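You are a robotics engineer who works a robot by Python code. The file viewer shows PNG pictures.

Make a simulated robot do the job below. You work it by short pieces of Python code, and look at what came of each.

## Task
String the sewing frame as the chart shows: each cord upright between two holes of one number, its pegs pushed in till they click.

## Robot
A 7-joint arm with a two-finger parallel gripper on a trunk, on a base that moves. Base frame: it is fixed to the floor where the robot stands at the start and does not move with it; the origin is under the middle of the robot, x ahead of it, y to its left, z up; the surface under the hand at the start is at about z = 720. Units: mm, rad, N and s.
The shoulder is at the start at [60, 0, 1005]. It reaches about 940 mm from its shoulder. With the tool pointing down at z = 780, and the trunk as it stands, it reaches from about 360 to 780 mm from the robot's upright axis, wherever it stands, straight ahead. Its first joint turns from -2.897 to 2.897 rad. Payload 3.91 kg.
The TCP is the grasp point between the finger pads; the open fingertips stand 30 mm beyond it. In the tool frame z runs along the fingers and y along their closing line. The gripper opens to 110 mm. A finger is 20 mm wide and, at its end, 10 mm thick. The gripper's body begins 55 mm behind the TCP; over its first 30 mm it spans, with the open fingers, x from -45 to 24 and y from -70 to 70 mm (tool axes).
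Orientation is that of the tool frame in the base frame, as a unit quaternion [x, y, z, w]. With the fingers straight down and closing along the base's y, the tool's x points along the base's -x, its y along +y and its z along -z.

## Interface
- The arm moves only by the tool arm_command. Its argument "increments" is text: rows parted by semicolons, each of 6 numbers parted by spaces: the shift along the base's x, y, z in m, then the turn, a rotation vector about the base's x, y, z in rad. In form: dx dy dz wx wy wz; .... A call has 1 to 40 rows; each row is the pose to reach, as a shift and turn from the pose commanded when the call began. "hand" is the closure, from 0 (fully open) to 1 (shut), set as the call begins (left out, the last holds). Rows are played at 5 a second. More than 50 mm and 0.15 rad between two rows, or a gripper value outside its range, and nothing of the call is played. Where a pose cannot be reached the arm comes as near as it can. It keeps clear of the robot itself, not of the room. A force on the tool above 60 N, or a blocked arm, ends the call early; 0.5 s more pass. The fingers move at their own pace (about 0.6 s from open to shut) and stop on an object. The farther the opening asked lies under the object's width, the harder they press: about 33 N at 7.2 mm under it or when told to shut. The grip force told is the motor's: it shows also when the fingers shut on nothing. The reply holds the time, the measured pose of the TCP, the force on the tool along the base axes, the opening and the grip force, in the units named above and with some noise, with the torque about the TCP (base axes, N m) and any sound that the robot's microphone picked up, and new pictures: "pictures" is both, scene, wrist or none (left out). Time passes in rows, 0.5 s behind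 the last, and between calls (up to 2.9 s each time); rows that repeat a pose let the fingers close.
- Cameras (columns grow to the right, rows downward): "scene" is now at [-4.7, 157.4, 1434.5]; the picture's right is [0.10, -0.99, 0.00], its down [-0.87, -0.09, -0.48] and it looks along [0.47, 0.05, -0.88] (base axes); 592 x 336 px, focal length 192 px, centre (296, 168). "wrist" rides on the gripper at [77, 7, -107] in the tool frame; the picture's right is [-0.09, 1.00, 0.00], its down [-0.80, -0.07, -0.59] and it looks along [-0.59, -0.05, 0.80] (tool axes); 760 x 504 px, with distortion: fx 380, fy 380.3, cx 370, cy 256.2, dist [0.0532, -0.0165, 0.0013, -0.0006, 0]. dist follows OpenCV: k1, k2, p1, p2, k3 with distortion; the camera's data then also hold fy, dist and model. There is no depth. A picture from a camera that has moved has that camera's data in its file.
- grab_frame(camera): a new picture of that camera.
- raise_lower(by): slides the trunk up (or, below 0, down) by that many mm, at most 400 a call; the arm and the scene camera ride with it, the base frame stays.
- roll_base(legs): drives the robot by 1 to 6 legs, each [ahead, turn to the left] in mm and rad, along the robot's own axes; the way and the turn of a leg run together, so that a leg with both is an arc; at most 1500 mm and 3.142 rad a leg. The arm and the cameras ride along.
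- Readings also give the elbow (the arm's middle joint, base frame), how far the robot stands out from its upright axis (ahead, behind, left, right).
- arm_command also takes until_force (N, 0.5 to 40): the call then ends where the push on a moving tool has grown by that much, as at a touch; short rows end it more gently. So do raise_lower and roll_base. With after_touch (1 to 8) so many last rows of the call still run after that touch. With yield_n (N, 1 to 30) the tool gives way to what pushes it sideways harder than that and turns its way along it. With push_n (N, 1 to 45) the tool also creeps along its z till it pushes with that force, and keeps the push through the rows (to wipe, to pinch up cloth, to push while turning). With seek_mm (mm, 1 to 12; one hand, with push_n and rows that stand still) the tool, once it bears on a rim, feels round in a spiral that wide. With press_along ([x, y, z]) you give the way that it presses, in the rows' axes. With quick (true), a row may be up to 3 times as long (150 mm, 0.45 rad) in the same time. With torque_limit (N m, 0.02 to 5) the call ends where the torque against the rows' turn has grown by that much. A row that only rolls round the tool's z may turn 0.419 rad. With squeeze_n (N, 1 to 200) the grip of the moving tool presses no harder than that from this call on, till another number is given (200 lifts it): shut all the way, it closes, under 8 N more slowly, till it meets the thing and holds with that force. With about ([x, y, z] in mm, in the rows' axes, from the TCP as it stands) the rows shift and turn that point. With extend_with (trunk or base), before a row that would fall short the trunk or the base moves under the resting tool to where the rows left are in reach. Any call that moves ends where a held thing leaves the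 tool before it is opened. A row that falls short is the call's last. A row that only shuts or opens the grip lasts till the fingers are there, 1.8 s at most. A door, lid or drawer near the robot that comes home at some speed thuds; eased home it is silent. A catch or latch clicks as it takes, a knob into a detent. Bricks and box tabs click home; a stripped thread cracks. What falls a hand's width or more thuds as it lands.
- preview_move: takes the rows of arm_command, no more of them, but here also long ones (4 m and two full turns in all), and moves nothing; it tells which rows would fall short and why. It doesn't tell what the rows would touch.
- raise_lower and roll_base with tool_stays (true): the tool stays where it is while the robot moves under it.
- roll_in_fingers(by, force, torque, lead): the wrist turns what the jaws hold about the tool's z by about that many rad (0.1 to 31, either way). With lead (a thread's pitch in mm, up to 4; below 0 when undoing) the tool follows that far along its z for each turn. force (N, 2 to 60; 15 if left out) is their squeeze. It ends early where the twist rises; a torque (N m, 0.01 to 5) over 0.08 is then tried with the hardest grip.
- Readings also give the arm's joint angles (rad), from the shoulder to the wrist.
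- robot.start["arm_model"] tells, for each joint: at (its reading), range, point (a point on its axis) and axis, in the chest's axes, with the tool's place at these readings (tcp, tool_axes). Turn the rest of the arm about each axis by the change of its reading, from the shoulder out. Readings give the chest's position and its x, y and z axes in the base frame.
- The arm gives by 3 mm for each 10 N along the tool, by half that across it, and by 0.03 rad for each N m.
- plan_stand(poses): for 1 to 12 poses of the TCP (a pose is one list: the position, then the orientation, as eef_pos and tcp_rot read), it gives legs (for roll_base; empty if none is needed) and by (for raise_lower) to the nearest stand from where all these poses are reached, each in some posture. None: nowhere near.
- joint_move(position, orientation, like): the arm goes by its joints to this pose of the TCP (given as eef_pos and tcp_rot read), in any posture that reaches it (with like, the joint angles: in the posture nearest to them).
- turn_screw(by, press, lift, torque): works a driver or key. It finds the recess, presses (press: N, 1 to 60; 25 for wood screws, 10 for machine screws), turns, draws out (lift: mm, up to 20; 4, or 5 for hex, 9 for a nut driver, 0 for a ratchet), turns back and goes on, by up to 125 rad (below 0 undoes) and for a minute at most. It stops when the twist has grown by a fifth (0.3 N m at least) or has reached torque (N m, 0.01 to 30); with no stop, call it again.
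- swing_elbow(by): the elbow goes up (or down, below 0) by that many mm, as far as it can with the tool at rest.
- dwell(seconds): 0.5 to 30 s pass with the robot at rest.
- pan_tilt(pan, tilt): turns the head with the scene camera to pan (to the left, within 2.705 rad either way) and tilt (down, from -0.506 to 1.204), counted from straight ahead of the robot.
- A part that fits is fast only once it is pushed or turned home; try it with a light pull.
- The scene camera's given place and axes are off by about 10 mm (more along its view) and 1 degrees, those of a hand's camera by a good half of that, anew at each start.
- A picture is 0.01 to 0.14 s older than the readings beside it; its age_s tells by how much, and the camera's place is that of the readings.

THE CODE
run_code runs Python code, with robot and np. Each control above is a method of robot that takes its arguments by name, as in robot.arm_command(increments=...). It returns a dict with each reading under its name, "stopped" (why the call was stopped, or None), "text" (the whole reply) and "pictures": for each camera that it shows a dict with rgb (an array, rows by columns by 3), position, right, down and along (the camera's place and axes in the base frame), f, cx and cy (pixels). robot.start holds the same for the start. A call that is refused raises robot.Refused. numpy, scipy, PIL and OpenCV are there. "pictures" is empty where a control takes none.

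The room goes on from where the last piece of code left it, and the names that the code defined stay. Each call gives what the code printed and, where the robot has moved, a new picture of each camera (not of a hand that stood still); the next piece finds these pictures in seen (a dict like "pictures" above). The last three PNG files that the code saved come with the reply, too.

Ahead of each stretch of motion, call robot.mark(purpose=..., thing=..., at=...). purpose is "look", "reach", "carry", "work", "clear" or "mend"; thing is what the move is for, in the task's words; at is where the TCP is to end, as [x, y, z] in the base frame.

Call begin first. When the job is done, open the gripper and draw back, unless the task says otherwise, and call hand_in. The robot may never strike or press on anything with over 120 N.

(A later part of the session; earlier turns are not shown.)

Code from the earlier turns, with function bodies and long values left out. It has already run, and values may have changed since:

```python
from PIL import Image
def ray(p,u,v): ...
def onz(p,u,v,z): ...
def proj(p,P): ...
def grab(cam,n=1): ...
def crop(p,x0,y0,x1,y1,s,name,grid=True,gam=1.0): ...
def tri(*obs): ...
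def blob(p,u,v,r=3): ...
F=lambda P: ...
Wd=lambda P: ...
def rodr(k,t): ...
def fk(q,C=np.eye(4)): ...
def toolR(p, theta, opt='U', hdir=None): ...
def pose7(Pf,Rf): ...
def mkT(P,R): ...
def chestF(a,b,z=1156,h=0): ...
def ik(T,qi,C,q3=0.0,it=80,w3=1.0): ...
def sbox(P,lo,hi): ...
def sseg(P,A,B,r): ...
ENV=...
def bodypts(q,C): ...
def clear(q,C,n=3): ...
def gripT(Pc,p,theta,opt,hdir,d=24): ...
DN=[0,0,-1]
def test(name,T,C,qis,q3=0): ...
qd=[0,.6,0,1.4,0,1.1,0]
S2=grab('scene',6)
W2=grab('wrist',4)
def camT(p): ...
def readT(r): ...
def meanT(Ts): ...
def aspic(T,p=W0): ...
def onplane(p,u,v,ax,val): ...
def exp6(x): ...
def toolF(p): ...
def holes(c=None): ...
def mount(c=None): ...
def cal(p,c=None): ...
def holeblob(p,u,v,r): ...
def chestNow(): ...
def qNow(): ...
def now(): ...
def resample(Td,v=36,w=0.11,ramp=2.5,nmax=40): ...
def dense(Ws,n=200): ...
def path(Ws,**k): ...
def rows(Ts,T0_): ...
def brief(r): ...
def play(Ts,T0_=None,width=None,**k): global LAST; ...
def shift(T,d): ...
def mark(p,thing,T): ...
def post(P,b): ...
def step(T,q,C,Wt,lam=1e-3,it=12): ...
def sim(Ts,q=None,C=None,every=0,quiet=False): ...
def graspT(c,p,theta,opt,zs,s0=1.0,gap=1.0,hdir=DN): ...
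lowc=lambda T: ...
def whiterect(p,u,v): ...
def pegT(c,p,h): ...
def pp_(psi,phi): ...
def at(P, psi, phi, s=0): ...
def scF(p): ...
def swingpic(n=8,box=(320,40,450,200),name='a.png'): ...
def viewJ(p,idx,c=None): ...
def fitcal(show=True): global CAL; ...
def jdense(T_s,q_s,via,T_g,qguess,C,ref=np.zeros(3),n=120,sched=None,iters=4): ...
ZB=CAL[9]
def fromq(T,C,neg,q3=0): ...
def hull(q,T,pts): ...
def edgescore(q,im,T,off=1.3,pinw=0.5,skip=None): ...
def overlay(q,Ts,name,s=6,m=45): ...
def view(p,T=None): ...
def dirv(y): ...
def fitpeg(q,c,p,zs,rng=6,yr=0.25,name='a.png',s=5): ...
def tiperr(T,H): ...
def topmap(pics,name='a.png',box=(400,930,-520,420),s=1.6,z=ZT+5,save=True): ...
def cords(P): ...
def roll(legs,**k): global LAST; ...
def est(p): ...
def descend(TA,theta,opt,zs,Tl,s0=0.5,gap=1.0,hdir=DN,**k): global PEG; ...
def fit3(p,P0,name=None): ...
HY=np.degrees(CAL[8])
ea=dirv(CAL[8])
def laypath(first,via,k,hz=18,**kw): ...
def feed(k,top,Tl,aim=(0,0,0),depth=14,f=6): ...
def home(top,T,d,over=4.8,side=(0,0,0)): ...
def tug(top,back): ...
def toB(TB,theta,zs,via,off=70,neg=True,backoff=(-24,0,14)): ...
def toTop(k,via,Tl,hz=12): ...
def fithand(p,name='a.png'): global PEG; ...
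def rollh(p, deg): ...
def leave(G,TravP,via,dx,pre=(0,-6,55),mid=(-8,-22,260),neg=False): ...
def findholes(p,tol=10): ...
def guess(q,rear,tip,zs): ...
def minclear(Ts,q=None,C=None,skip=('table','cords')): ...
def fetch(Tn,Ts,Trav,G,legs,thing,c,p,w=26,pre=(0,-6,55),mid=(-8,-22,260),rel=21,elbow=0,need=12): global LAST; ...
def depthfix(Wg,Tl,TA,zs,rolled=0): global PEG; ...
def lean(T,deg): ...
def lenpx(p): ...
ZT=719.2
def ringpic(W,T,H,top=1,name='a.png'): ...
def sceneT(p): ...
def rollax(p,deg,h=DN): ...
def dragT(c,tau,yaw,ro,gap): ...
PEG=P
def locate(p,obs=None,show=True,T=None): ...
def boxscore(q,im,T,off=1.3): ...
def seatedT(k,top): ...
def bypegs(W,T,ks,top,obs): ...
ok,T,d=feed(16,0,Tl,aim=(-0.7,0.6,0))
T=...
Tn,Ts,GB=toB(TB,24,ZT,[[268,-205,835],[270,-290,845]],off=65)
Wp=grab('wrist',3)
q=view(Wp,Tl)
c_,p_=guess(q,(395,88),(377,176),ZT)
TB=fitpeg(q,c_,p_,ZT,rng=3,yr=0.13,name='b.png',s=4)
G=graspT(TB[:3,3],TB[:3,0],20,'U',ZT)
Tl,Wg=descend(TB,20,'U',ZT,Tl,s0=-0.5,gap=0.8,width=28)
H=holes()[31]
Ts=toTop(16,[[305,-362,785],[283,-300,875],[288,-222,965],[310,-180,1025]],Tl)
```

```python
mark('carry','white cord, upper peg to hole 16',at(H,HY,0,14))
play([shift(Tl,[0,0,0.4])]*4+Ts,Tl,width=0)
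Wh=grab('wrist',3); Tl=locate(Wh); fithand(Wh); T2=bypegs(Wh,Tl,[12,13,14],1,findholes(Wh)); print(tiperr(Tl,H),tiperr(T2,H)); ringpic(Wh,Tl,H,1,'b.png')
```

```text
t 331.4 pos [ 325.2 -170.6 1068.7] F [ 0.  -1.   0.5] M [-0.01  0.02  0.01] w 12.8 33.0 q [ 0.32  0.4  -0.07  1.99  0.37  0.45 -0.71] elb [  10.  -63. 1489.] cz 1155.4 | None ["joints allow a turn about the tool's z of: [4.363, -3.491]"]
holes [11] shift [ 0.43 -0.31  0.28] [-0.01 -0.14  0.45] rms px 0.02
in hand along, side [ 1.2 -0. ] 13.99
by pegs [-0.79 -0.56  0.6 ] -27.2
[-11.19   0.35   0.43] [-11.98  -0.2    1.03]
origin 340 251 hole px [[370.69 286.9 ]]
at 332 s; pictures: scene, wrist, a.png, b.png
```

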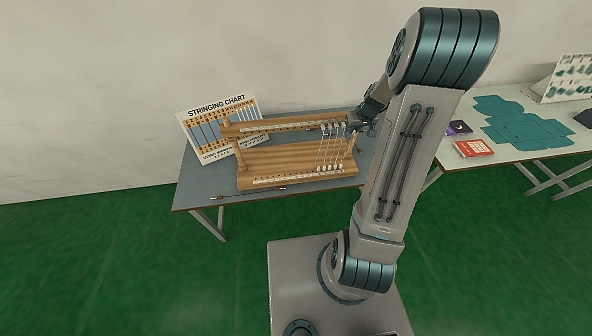

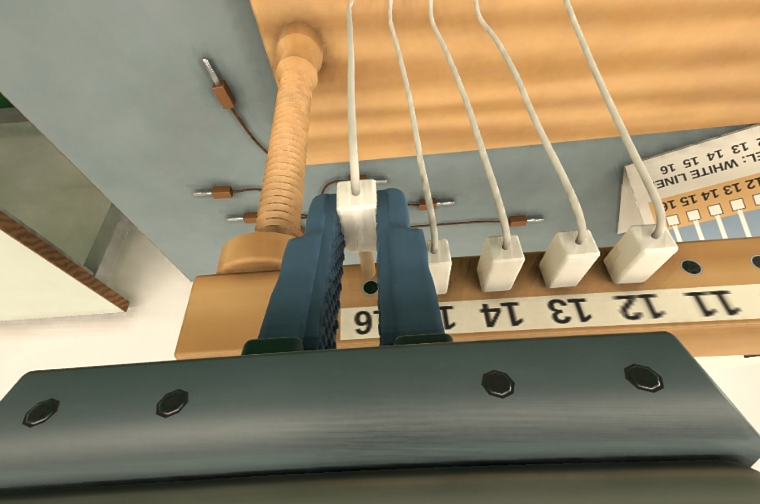

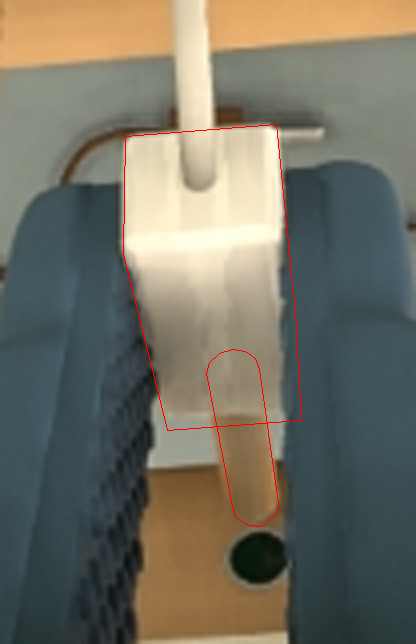

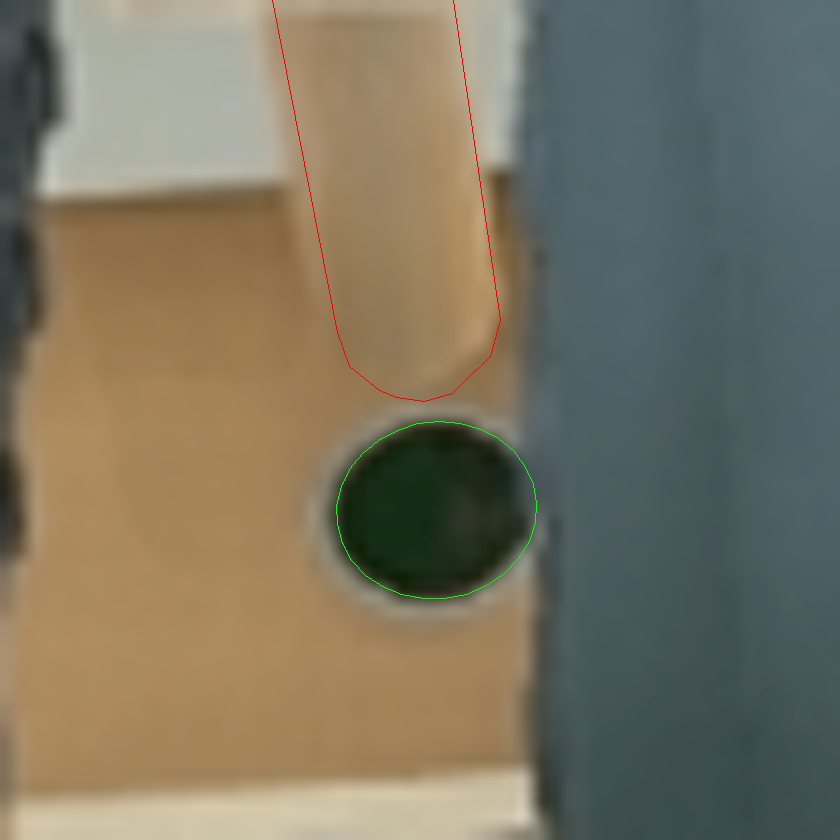

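```python
mark('work','white cord, upper peg into hole 16',at(H,HY,0,14))
ok,T,d=feed(16,1,Tl,aim=(0,0.6,0.7))
if ok: r=home(1,T,d,over=4.5); W=grab('wrist',2); print(tiperr(locate(W),H))
```

```text
t 334.0 pos [ 352.3 -170.5 1069.2] F [-1.9  1.2  1.9] M [ 0.05 -0.05  0.03] w 12.8 33.2 q [ 0.3   0.45 -0.08  1.9   0.36  0.49 -0.68] elb [  28.  -65. 1482.] cz 1155.4 | None ["joints allow a turn about the tool's z of: [4.363, -3.491]"]
holes [11] shift [ 0.11 -0.02  0.14] [-0.07 -0.04  0.12] rms px 0.01
tip [15.    1.15  0.92]
t 335.9 pos [ 366.9 -170.4 1070.5] F [-7.9  0.2  1.2] M [0.   0.11 0.03] w 12.8 33.6 q [ 0.28  0.48 -0.09  1.84  0.34  0.52 -0.65] elb [  40.  -64. 1474.] cz 1155.2 | None ["joints allow a turn about the tool's z of: [4.189, -3.491]", 'heard: snap']
no holes
[29.7   0.74  1.42]
at 336 s; pictures: scene, wrist
```

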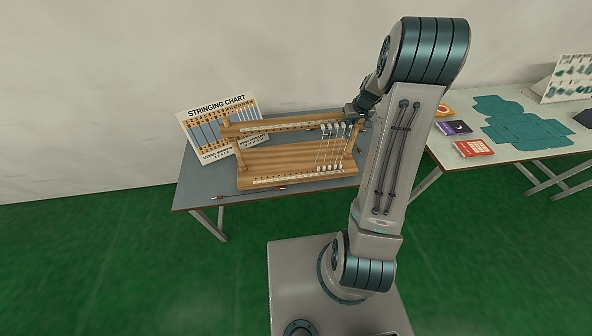

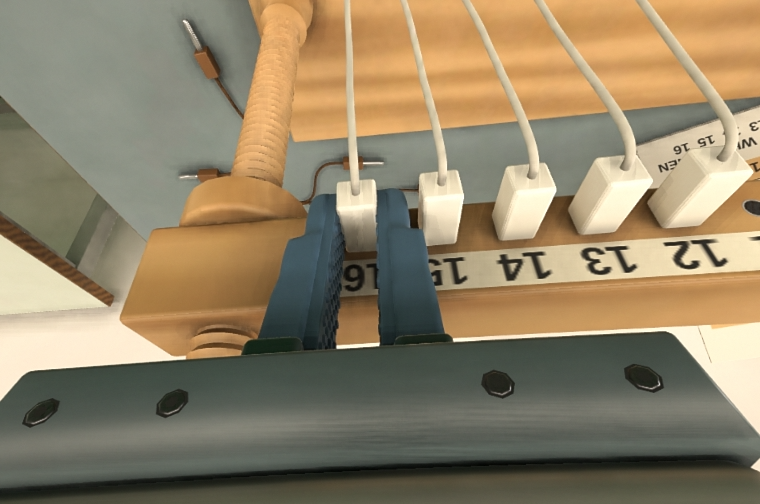

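```python
tug(1,5.8); STR=[12,13,14,15,16]
sb=scF(S2); print(onz(sb,219.3,200.3,726),onz(sb,278.5,192.3,726),onz(cal(W2),592,49,726))
cA=np.array([275,464,726]); G=graspT(cA,[0,1,0],28,'D',ZT); Pre=shift(G,[0,-6,70])
Tn=now(); C=chestNow(); out=shift(Tn,-Tn[:3,2]*32)
D=dense([shift(Tn,ea*1.0),out],15)+jdense(out,qNow(),[[300,-110,1125],[262,130,1075],[262,370,900]],Pre,fromq(Pre,C,False),C)[1:]; Ts=resample(D,v=44,w=0.14); q=sim(Ts,every=4); sim(path([Pre,G]),q); assert minclear(Ts)>=15
mark('reach','brown cord in front of the frame',G)
play([shift(Tn,ea*1.0)]*3+Ts,Tn,width=21)
Wp=grab('wrist',3); Tl=est(Wp); print(proj(view(Wp,Tl),cA))
```

```text
t 336.6 pos [ 366.4 -169.9 1069.6] F [ 3.7 -1.3  1.6] M [-0.02 -0.18  0.  ] w 12.8 33.2 q [ 0.28  0.48 -0.08  1.86  0.35  0.5  -0.66] elb [  38.  -62. 1477.] cz 1154.5 | None ["joints allow a turn about the tool's z of: [4.189, -3.491]"]
[285.19 450.29 726.  ] [286.2  156.25 726.  ] [284.09 174.64 726.  ]
0 [ 366. -171. 1072.] [ 0.29  0.47 -0.09  1.85  0.35  0.51 -0.66]
4 [ 292.  -84. 1124.] [ 0.19  0.18 -0.08  2.13  0.42  0.52 -0.33]
8 [ 264.   85. 1089.] [-0.02  0.2   0.07  2.23  0.55  0.47  0.13]
12 [ 262.  242. 1012.] [-0.25  0.5   0.17  2.08  0.69  0.41  0.61]
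16 [262. 375. 896.] [-0.47  0.88  0.17  1.79  0.83  0.36  1.07]
20 [275. 445. 821.] [-0.58  1.11  0.14  1.53  0.93  0.33  1.33]
rows 21 end q [-0.58  1.11  0.14  1.53  0.93  0.33  1.33] max dq 0.13 err 0.0 lim 0.34 ['hand-postR 32@0', 'wrist-postL 39@19', 'fore-postL 46@19', 'wrist-bar 52@18', 'flange-postL 53@19']
rows 4 end q [-0.57  1.28  0.18  1.41  0.95  0.28  1.26] max dq 0.07 err 0.0 lim 0.78 ['hand-board 15@3', 'wrist-postL 40@0', 'flange-board 44@3', 'fore-postL 47@0', 'flange-postL 54@0']
t 341.7 pos [274.5 445.1 820.6] F [ 0.4  0.6 -0.2] M [-0.   -0.01  0.  ] w 20.8 0.0 q [-0.64  1.11  0.06  1.53  1.09  0.38  1.22] elb [ 127.  215. 1291.] cz 1157.2 | None ["joints allow a turn about the tool's z of: [1.92, -5.934]"]
[[367.61 200.04]]
at 342 s; pictures: scene, wrist
```

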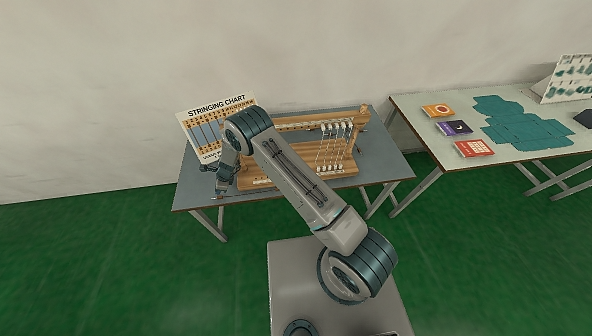

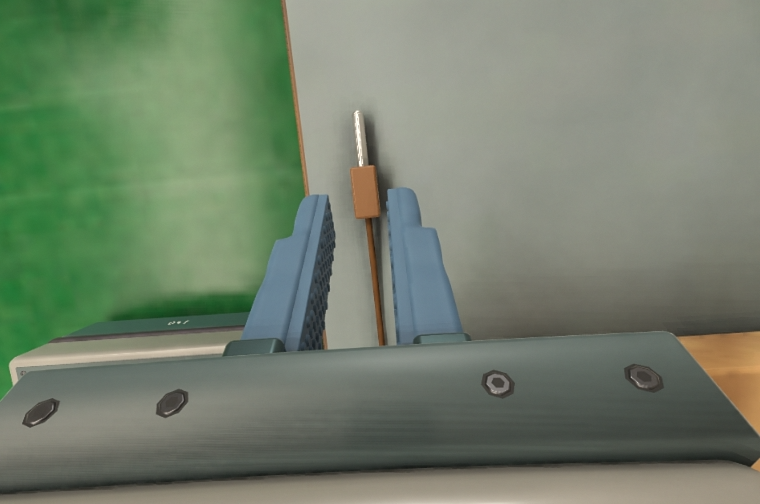

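```python
TA=fitpeg(view(Wp,Tl),[274,468],[0,1,0],ZT,rng=4.5,yr=0.13,name='b.png',s=4)
Tl,Wg=descend(TA,28,'D',ZT,Tl,gap=1.0,width=28); depthfix(Wg,Tl,TA,ZT)
up=[Tl,shift(Tl,[0,-3,25]),at([274,400,870],95,14,-14),at([276,325,975],125,25,-14),at([280,292,1020],155,28,-14),at([281,285,1047],168,28,-14),at([295,280,1095],177,28,-14),at([345,272,1130],180,28,-14)]
TsU=resample(dense(up,300),v=26,w=0.12,ramp=4.5); sim(TsU)
```

```text
peg [273.95 468.52 726.2 ] yaw 90.2 score 12.29
t 342.9 pos [274.5 455.7 751.6] F [-0.6 -0.7 -0.5] M [ 0.02 -0.   -0.01] w 27.9 0.1 q [-0.63  1.28  0.1   1.4   1.1   0.34  1.18] elb [ 143.  220. 1226.] cz 1157.2 | None ["joints allow a turn about the tool's z of: [1.92, -5.934]"]
err [0.38 0.94 0.07] low 1.08
peg [275.51 468.86 726.2 ] yaw 90.7 score 11.68
in hand [-0.46  1.21 28.39] [ 0.88 -0.01  0.47] s0 1.2
peg [275.51 468.86 726.2 ] yaw 90.7 score 11.68
fit3 along,side,depth [ 0.05 -0.1   1.83] 16.5
depth fix 0.23 true low 1.31
rows 27 end q [-0.66  0.55 -0.23  1.44  0.13  1.16  0.41] max dq 0.11 err 0.0 lim 0.78 ['hand-board 19@0', 'hand-postL 34@11', 'wrist-postL 38@5', 'hand-bar 44@11', 'fore-postL 45@5']
at 343 s; pictures: scene, wrist, b.png, a.png
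```

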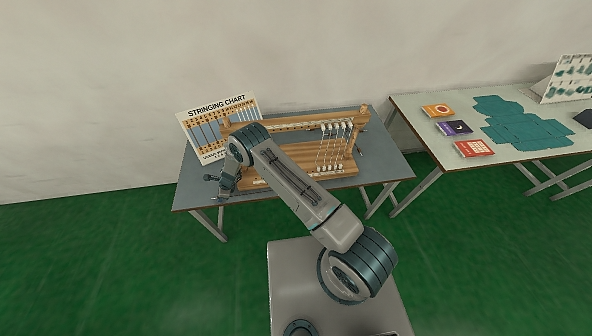

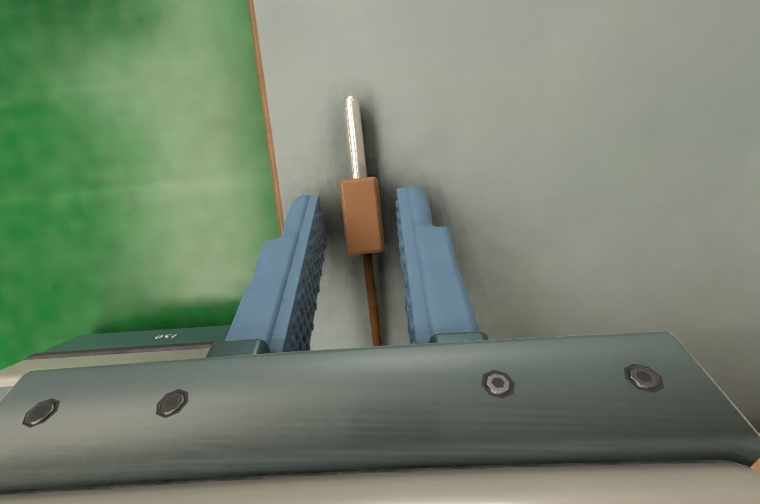

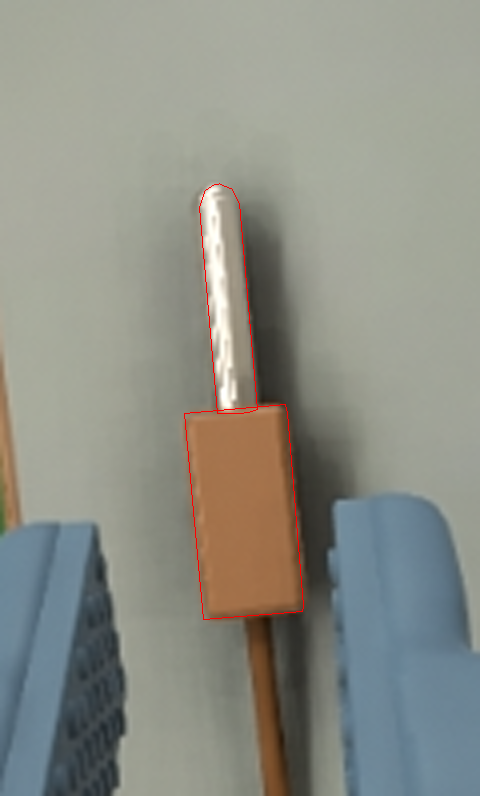

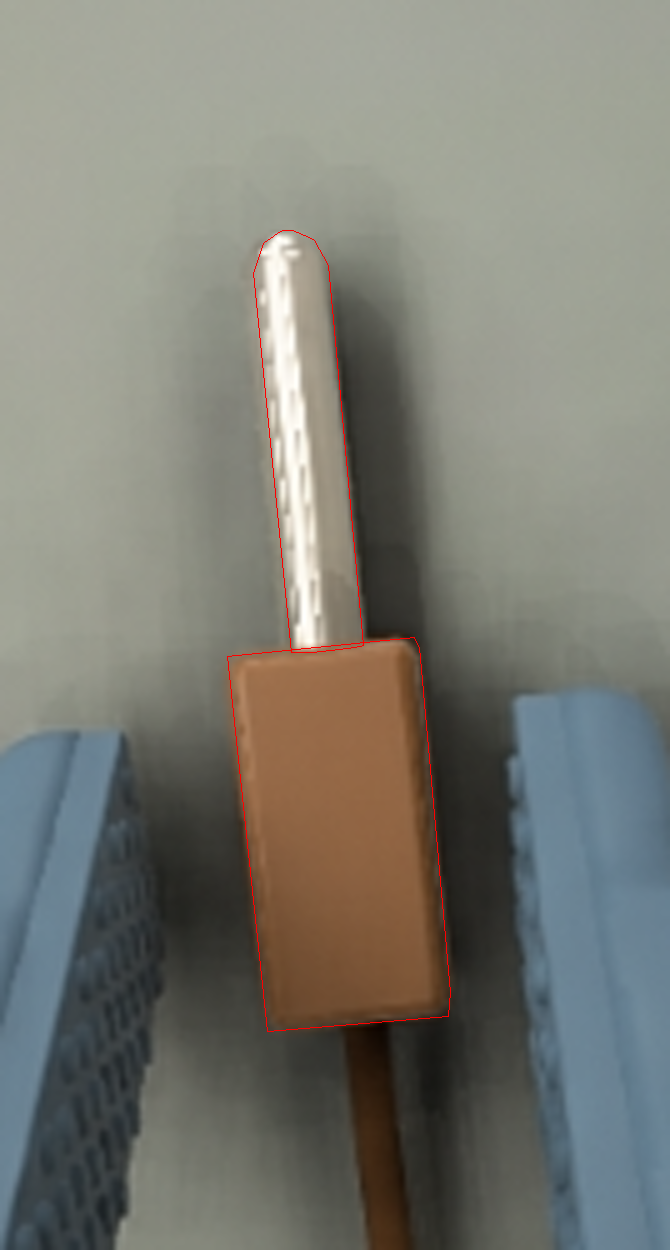

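```python
import inspect
W=grab('wrist',2); S=grab('scene',2)
Image.fromarray(W['rgb']).save('a.png'); crop(S,0,0,592,336,2,'b.png',grid=False)
print(list(ENV.keys())); print(qNow().round(2)); print(chestNow()[:3,3]); print(clear(qNow(),chestNow(),5)); print(np.round(PEG,2))
sim(TsU,every=3)
```

```text
['table', 'board', 'bar', 'postR', 'postL', 'wall', 'chart', 'cords']
[-0.63  1.28  0.1   1.4   1.1   0.34  1.18]
[-221.82    1.5  1157.2 ]
[(19, 'hand', 'board'), (45, 'flange', 'board'), (59, 'hand', 'table'), (60, 'wrist', 'postL'), (67, 'fore', 'postL')]
[[ 0.88  0.   -0.47 -0.57]
 [ 0.    1.    0.    0.25]
 [ 0.47  0.    0.88 28.59]
 [ 0.    0.    0.    1.  ]]
0 [274. 456. 752.] [-0.63  1.28  0.09  1.4   1.1   0.34  1.18]
3 [274. 450. 789.] [-0.64  1.19  0.07  1.47  1.08  0.36  1.22]
6 [274. 424. 861.] [-0.77  1.01 -0.12  1.55  0.82  0.51  1.52]
9 [272. 386. 929.] [-0.85  0.87 -0.25  1.6   0.57  0.68  1.63]
12 [269. 344. 986.] [-0.85  0.74 -0.28  1.66  0.37  0.79  1.42]
15 [ 268.  313. 1021.] [-0.82  0.65 -0.27  1.71  0.25  0.82  1.13]
18 [ 268.  293. 1052.] [-0.78  0.57 -0.24  1.74  0.17  0.86  0.79]
21 [ 282.  280. 1117.] [-0.73  0.49 -0.22  1.66  0.12  1.01  0.52]
24 [ 326.  273. 1149.] [-0.67  0.54 -0.23  1.47  0.13  1.15  0.41]
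rows 27 end q [-0.66  0.55 -0.23  1.44  0.13  1.16  0.41] max dq 0.11 err 0.0 lim 0.78 ['hand-board 19@0', 'hand-postL 34@11', 'wrist-postL 38@5', 'hand-bar 44@11', 'fore-postL 45@5']
at 343 s; pictures: a.png, b.png
```

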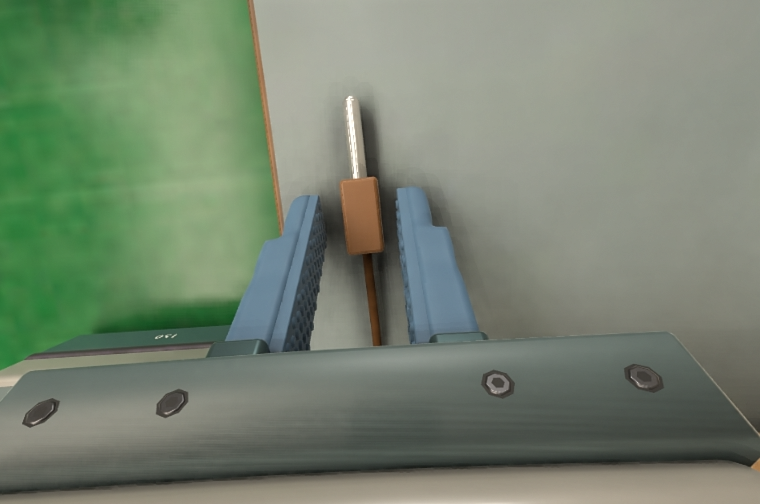

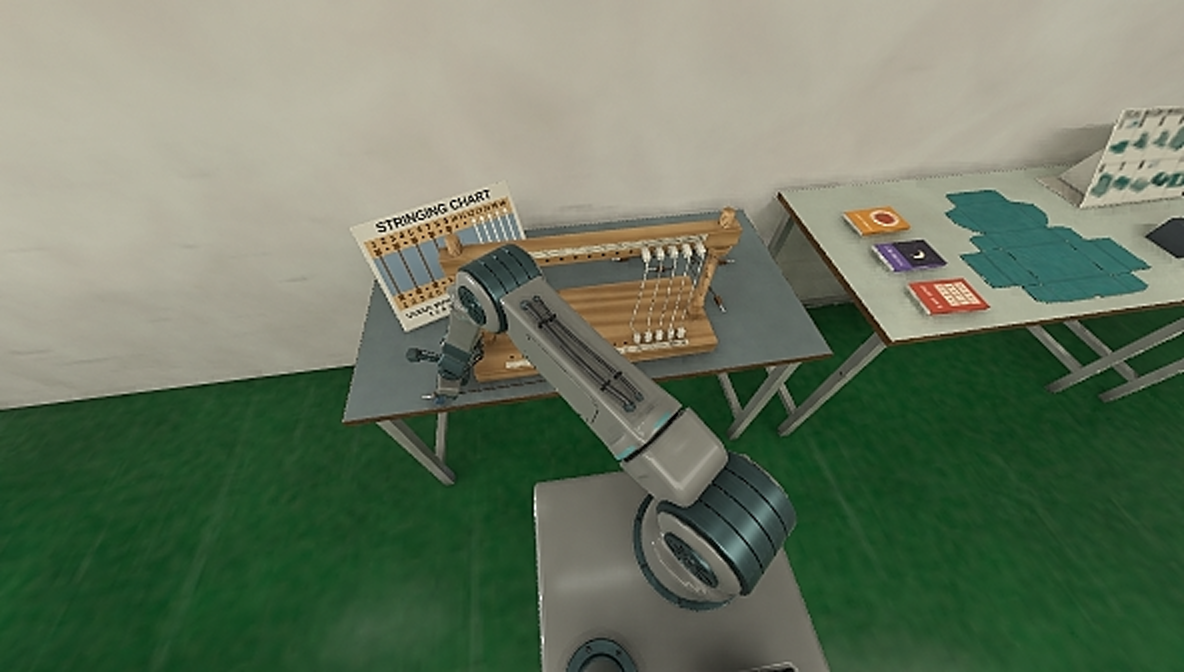

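```python
assert minclear(TsU)>=12
mark('carry','brown cord to hole 9',at(holes()[8],180,90,14))
play([Tl]*4+TsU,Tl,width=0)
LAST=robot.dwell(seconds=4); brief(LAST)
swingpic(8,(300,20,450,220))
W=grab('wrist',1); Image.fromarray(W['rgb']).save('b.png')
```

```text
t 349.7 pos [ 330.8  270.7 1155.4] F [-0.7  0.2 -0.4] M [-0.01  0.   -0.01] w 13.0 33.0 q [-0.69  0.55 -0.27  1.44  0.15  1.17  0.39] elb [  26.  137. 1463.] cz 1157.3 | None ["joints allow a turn about the tool's z of: [3.142, -4.189]"]
t 354.4 pos [ 331.1  270.9 1155.1] F [-0.8 -0.3 -0.5] M [-0.01  0.   -0.01] w 13.0 32.8 q [-0.69  0.55 -0.27  1.44  0.15  1.17  0.39] elb [  26.  137. 1463.] cz 1157.3 | None ['mean force: [-0.07, 0.02, -0.22]']
at 355 s; pictures: scene, wrist, a.png, b.png
```

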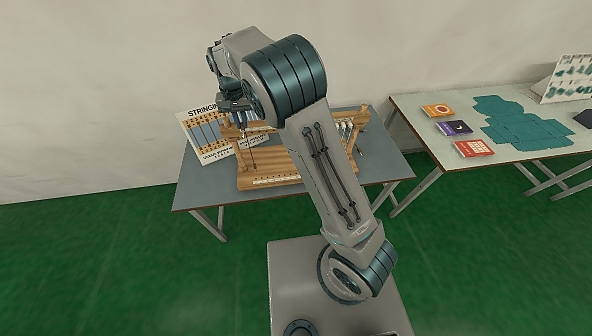

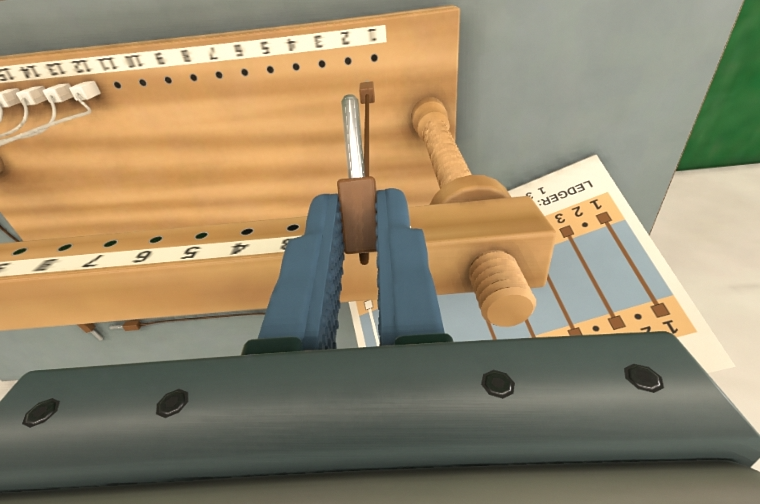

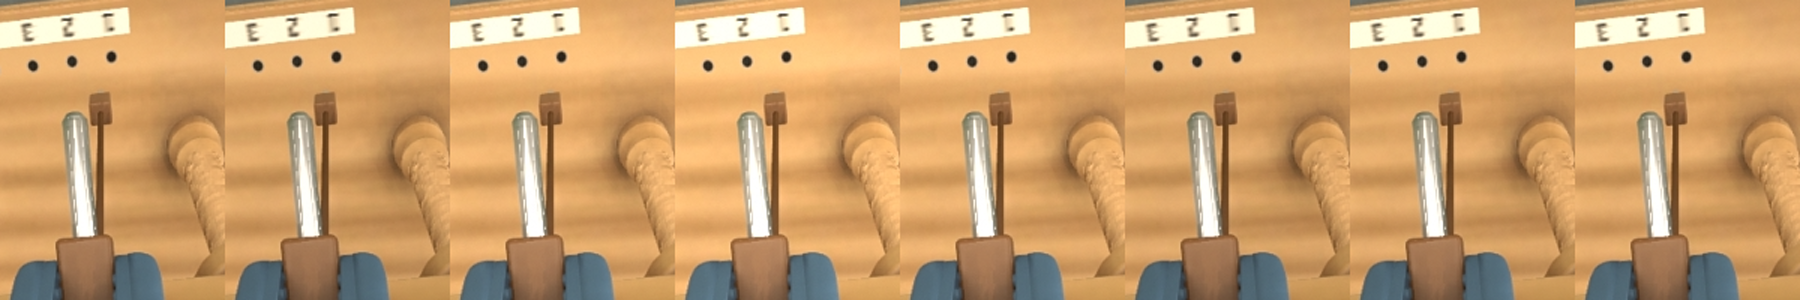

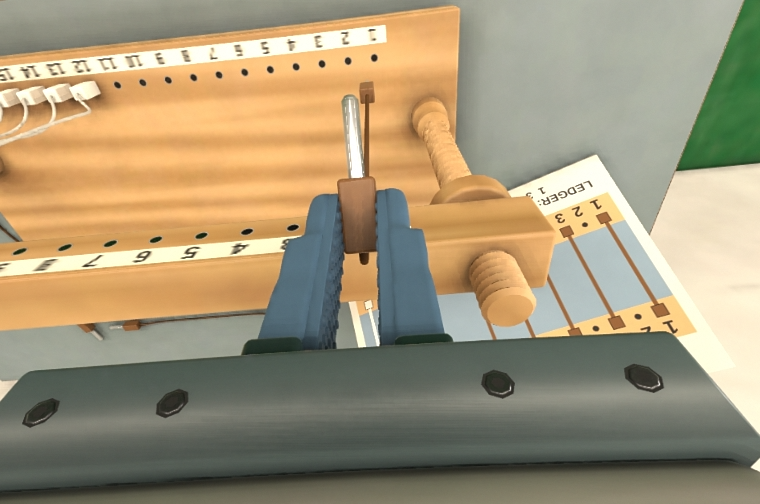

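```python
Tn,Ts=laypath([at([357,250,1100],180,28,-14),at([354,228,1072],180,29,-14),at([340,190,1040],180,36,-14)],[[326,130,980],[332,85,910],[342,57,868]],9,hz=20,v=24)
mc=minclear(Ts); print(mc)
for T in Ts[::2]: print((T@PEG@np.array([-14,0,0,1]))[:3].round(), (T@PEG)[:3,0].round(2))
```

```text
rows 22 end q [-0.47  1.17 -0.32  2.31  0.13 -1.32  0.38] max dq 0.19 err 0.0 lim 0.21 ['hand-bar 52@8', 'hand-cords 57@20', 'hand-postL 64@5', 'flange-bar 79@7', 'hand-board 95@21']
52
[ 344.  270. 1132.] [-0.88 -0.   -0.47]
[ 351.  263. 1120.] [-0.88 -0.   -0.47]
[ 356.  242. 1088.] [-0.88  0.   -0.47]
[ 349.  210. 1054.] [-0.85  0.   -0.52]
[ 335.  176. 1028.] [-0.76  0.03 -0.65]
[327. 144. 996.] [-0.64  0.07 -0.77]
[327. 116. 961.] [-0.49  0.08 -0.87]
[330.  93. 923.] [-0.35  0.05 -0.93]
[339.  70. 886.] [-0.19  0.02 -0.98]
[341.  48. 858.] [-0.06  0.   -1.  ]
[339.  39. 847.] [-0.  0. -1.]
at 355 s; pictures: none, as the robot has not moved
```

```python
play(Ts,Tn)
Wh=grab('wrist',3); Tl=locate(Wh); H=holes()[8]; fithand(Wh); P3=fit3(Wh,PEG); print(tiperr(Tl,H))
```

```text
t 359.4 pos [314.1  38.3 845.3] F [0.2 1.4 0.6] M [ 0.01  0.02 -0.03] w 13.0 33.1 q [-0.46  1.17 -0.3   2.3   0.14 -1.33  0.36] elb [ 172.  151. 1270.] cz 1157.3 | None ["joints allow a turn about the tool's z of: [4.712, -2.793]"]
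holes [6, 9, 10, 11] shift [-0.07 -0.08 -1.55] [-0.06  0.14  1.86] rms px 0.06
in hand along, side [ 0.3 -0.6] 15.26
fit3 along,side,depth [ 0.11 -0.02 -0.73] 15.3
[ 0.67 -0.63 16.7 ]
at 359 s; pictures: scene, wrist, a.png
```

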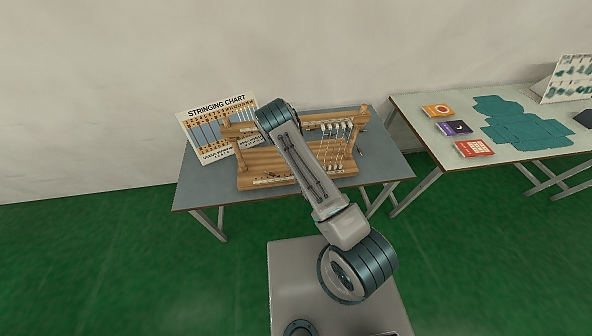

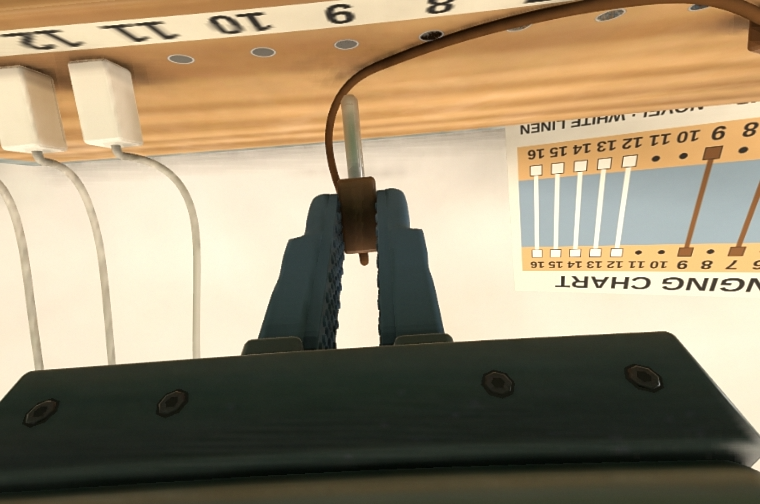

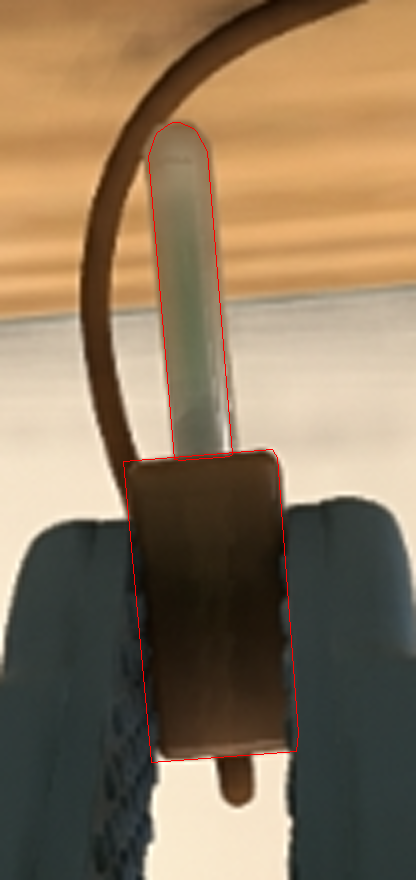

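```python
q=view(Wh,Tl)
for uv in [(331,130),(335,105),(345,85),(360,73),(375,65),(400,52),(430,37),(500,15),(600,0),(700,5),(755,25)]:
    print(uv,onz(q,*uv,ZB+1.5).round(1),onz(q,*uv,ZB+12).round(1),onz(q,*uv,ZB+25).round(1))
print(H, q['position'])
crop(Wh,280,0,520,200,5,'a.png')
S=grab('scene',4); crop(S,225,150,345,200,10,'b.png')
```

```text
(331, 130) [492.9  13.5 770.7] [433.3  20.1 781.2] [359.6  28.3 794.2]
(335, 105) [418.1  25.3 770.7] [373.4  29.6 781.2] [318.   34.8 794.2]
(345, 85) [382.3  34.3 770.7] [344.6  36.7 781.2] [298.1  39.8 794.2]
(360, 73) [367.   42.1 770.7] [332.4  43.  781.2] [289.6  44.2 794.2]
(375, 65) [358.8  48.7 770.7] [325.9  48.3 781.2] [285.   47.8 794.2]
(400, 52) [347.3  58.2 770.7] [316.6  55.9 781.2] [278.6  53.1 794.2]
(430, 37) [336.1  68.  770.7] [307.7  63.7 781.2] [272.4  58.5 794.2]
(500, 15) [324.8  88.2 770.7] [298.6  80.  781.2] [266.1  69.8 794.2]
(600, 0) [322.1 116.8 770.7] [296.4 102.9 781.2] [264.6  85.7 794.2]
(700, 5) [333.6 154.5 770.7] [305.7 133.1 781.2] [271.  106.6 794.2]
(755, 25) [357.5 193.2 770.7] [324.8 164.1 781.2] [284.3 128.2 794.2]
[339.06  38.61 769.25] [192.6   46.74 823.59]
at 359 s; pictures: a.png, b.png
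```

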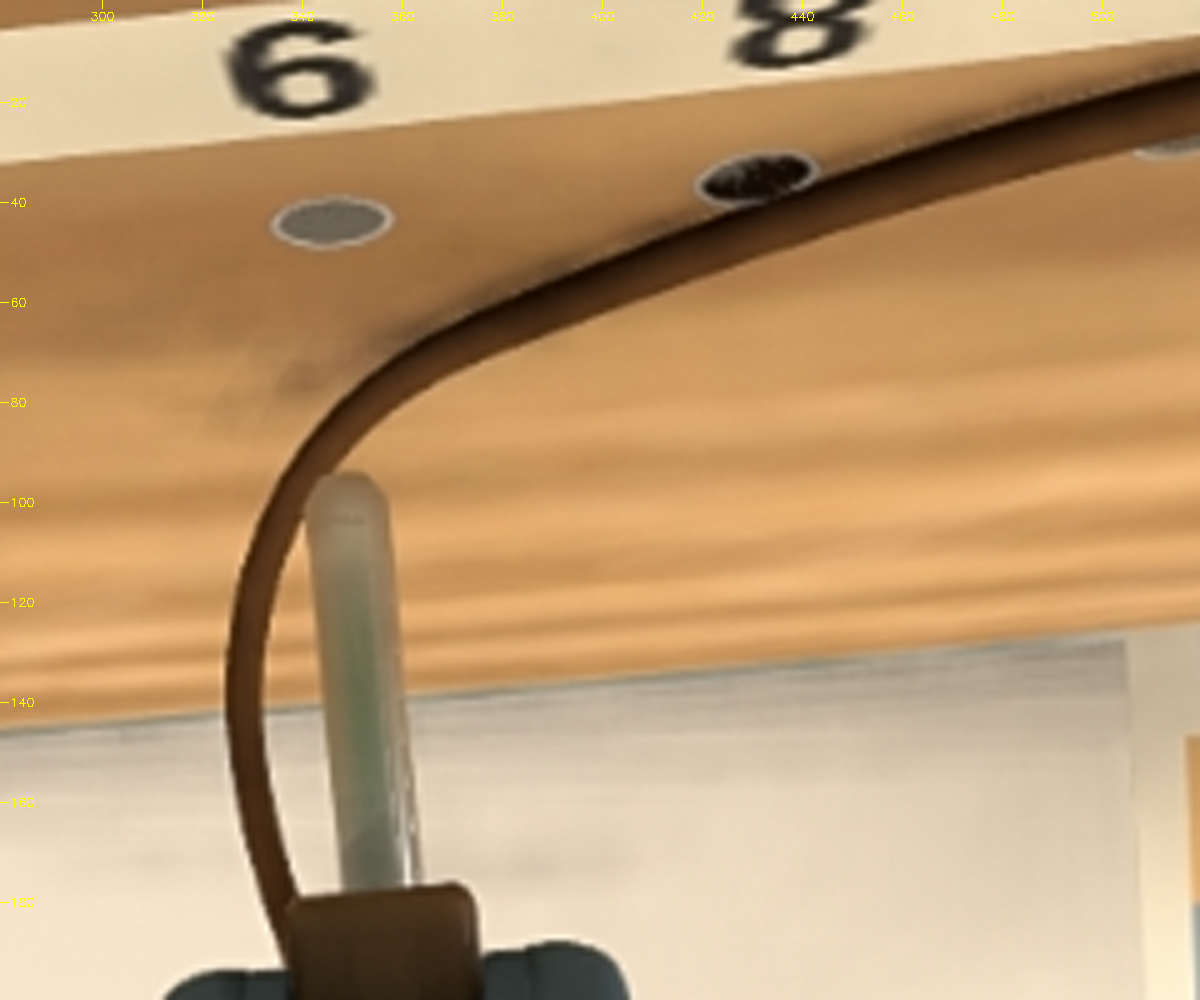

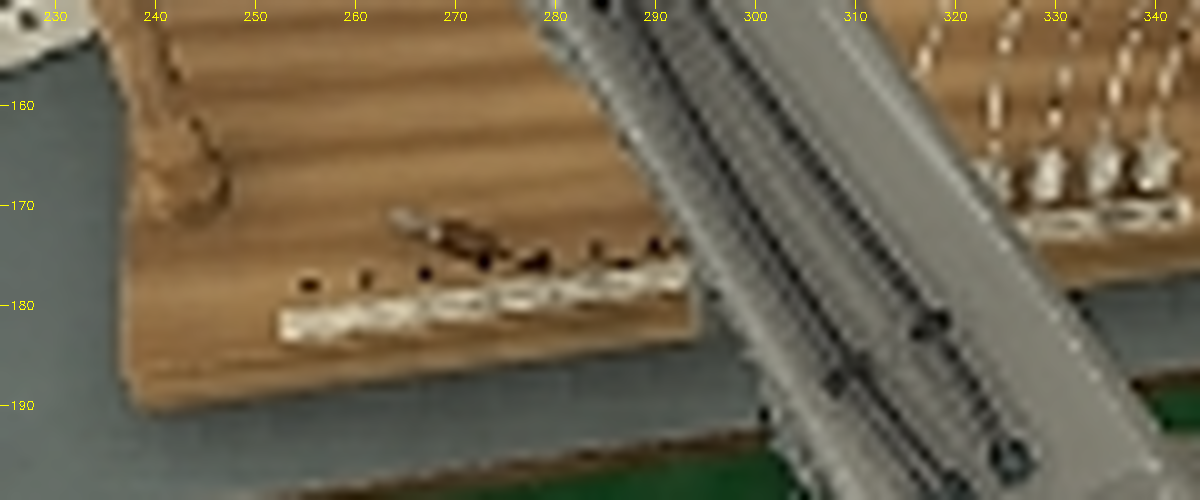

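```python
mark('work','brown cord peg into low hole 9',at(holes()[8]-[0,0,29.7],180+HY,90,43.7))
ok,T,d=feed(9,0,Tl,aim=(-0.3,0.4,0))
if ok:
    home(0,T,d,over=4.0)
    if 'snap' in LAST['text']: tug(0,7.0)
```

```text
t 361.5 pos [314.3  39.2 814.3] F [ 1.1 -0.   1.1] M [-0.04 -0.12 -0.06] w 13.0 33.2 q [-0.45  1.25 -0.28  2.24  0.16 -1.35  0.37] elb [ 182.  149. 1242.] cz 1157.4 | None ["joints allow a turn about the tool's z of: [4.538, -2.618]"]
tip [  0.25   0.65 -12.5 ]
t 363.3 pos [313.7  39.7 798.1] F [-1.6 -1.1 10.8] M [-0.03 -0.22 -0.06] w 13.0 32.9 q [-0.44  1.3  -0.27  2.21  0.18 -1.37  0.36] elb [ 181.  151. 1223.] cz 1157.4 | None ["joints allow a turn about the tool's z of: [4.538, -2.618]", 'heard: snap']
t 364.0 pos [313.3  40.3 798.4] F [ 1.1 -2.5 -6.7] M [-0.1   0.03 -0.07] w 13.0 33.2 q [-0.44  1.29 -0.27  2.22  0.17 -1.35  0.36] elb [ 184.  150. 1224.] cz 1155.8 | None ["joints allow a turn about the tool's z of: [4.538, -2.618]"]
at 364 s; pictures: scene, wrist
```

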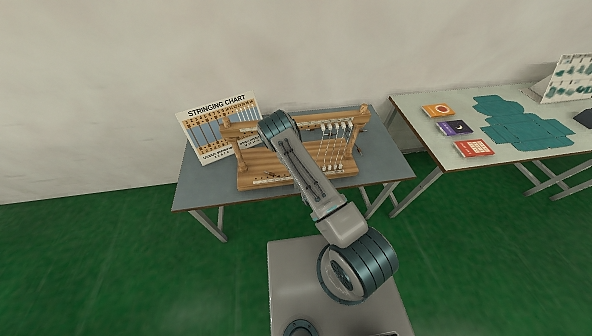

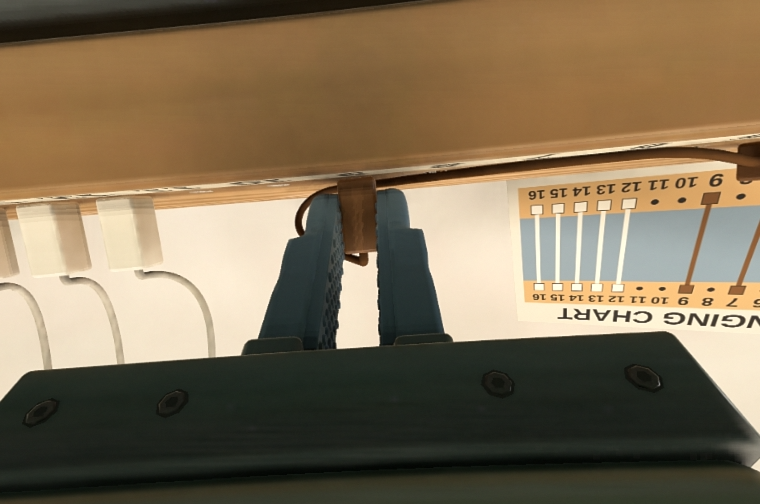

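```python
S=grab('scene',6); crop(S,250,160,300,190,16,'a.png'); sq=scF(S)
for uv in [(264,171),(268.3,172.8),(274.5,175.2)]: print(onz(sq,*uv,ZB+7).round(1))
print([proj(sq,holes()[i:i+1]).round(1) for i in (0,1,2,3,4)])
```

```text
[369.8 213.6 776.2]
[355.1 192.4 776.2]
[335.4 162.3 776.2]
[array([[251.8, 179. ]]), array([[257.7, 178.2]]), array([[263.6, 177.3]]), array([[269.5, 176.5]]), array([[275.3, 175.6]])]
at 364 s; pictures: a.png
```

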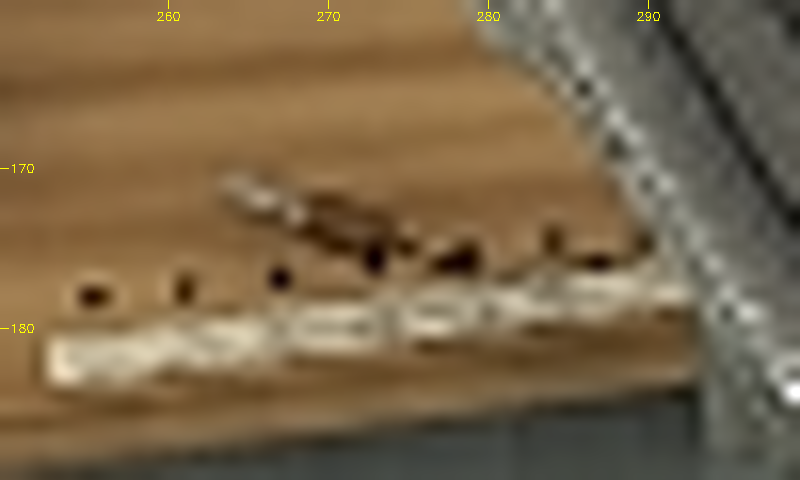

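```python
def scorr(S,obs):
    # pixel offset of the scene camera from known low holes
    sq=scF(S); d=np.mean([np.array(uv)-proj(sq,holes()[k-1:k])[0] for k,uv in obs],0); return sq,d
sq,dpx=scorr(S,[(1,(255.3,178)),(2,(261,177.5)),(3,(267,176.8)),(4,(273,175.7))]); print(dpx)
c=onz(sq,*(np.array([271,173.9])-dpx),ZB+7); t=onz(sq,*(np.array([264,171])-dpx),ZB+7); print(c,t,np.degrees(np.arctan2(*(t-c)[1::-1])))
TB=pegT([c[0],c[1],ZB+7],dirv(np.radians(56)),DN)
for neg in (True,False):
    try:
        Tn,Ts,GB=toB(TB,20,ZB,[[280,80,850],[300,140,875]],off=60,neg=neg); print(neg,minclear(Ts))
    except Exception as e: print(neg,e)
```

```text
[ 3.43 -0.74]
[344.31 196.98 776.17] [367.9  231.38 776.17] 55.56410956226023
rows 15 end q [-0.51  0.89 -0.29  1.95 -1.62 -0.43  1.06] max dq 0.19 err 0.0 lim 0.2 ['wrist-bar 40@14', 'hand-bar 43@13', 'flange-bar 47@13', 'fore-bar 47@14', 'hand-cords 58@0']
rows 4 end q [-0.49  1.05 -0.25  1.83 -1.5  -0.41  0.96] max dq 0.06 err 0.0 lim 0.63 ['wrist-bar 31@2', 'fore-bar 38@2', 'flange-bar 45@1', 'hand-bar 48@0', 'hand-board 76@3']
True 40
rows 19 end q [-0.27  0.86  0.01  1.95  1.31  0.23 -1.99] max dq 0.22 err 0.0 lim 0.23 ['wrist-bar 40@18', 'hand-bar 41@15', 'flange-bar 47@17', 'fore-bar 47@18', 'hand-cords 57@0']
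rows 4 end q [-0.22  1.03  0.08  1.83  1.45  0.16 -2.16] max dq 0.07 err 0.0 lim 0.63 ['wrist-bar 31@2', 'fore-bar 38@2', 'flange-bar 45@1', 'hand-bar 48@0', 'hand-board 76@3']
False 40
at 364 s; pictures: none, as the robot has not moved
```

```python
Tn,Ts,GB=toB(TB,20,ZB,[[280,80,850],[300,140,875]],off=60,neg=True); assert minclear(Ts)>=12
mark('reach','free peg of brown cord 9',GB)
play([shift(Tn,[0,0,-0.8])]*3+Ts,Tn,width=21)
Wp=grab('wrist',3); Tl=locate(Wp); q=view(Wp,Tl); print(proj(q,np.array([TB[:3,3]-14*TB[:3,0],TB[:3,3]+43.7*TB[:3,0]])))
crop(Wp,250,0,500,260,4,'a.png')
```

```text
rows 15 end q [-0.51  0.89 -0.29  1.95 -1.62 -0.43  1.06] max dq 0.19 err 0.0 lim 0.2 ['wrist-bar 40@14', 'hand-bar 43@13', 'flange-bar 47@13', 'fore-bar 47@14', 'hand-cords 58@0']
rows 4 end q [-0.49  1.05 -0.25  1.83 -1.5  -0.41  0.96] max dq 0.06 err 0.0 lim 0.63 ['wrist-bar 31@2', 'fore-bar 38@2', 'flange-bar 45@1', 'hand-bar 48@0', 'hand-board 76@3']
t 368.6 pos [324.8 180.6 863.5] F [-0.  -0.1  0.1] M [ 0.02 -0.03 -0.01] w 21.1 0.0 q [-0.49  0.88 -0.27  1.95 -1.62 -0.42  1.05] elb [ 122.  139. 1367.] cz 1157.3 | None ["joints allow a turn about the tool's z of: [1.92, -5.061]"]
holes [1, 2, 3, 5] shift [ 0.28 -1.53 -0.23] [ 0.25  0.65 -0.96] rms px 0.04
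[[345.1  119.64]
 [358.44 200.31]]
at 369 s; pictures: scene, wrist, a.png
```

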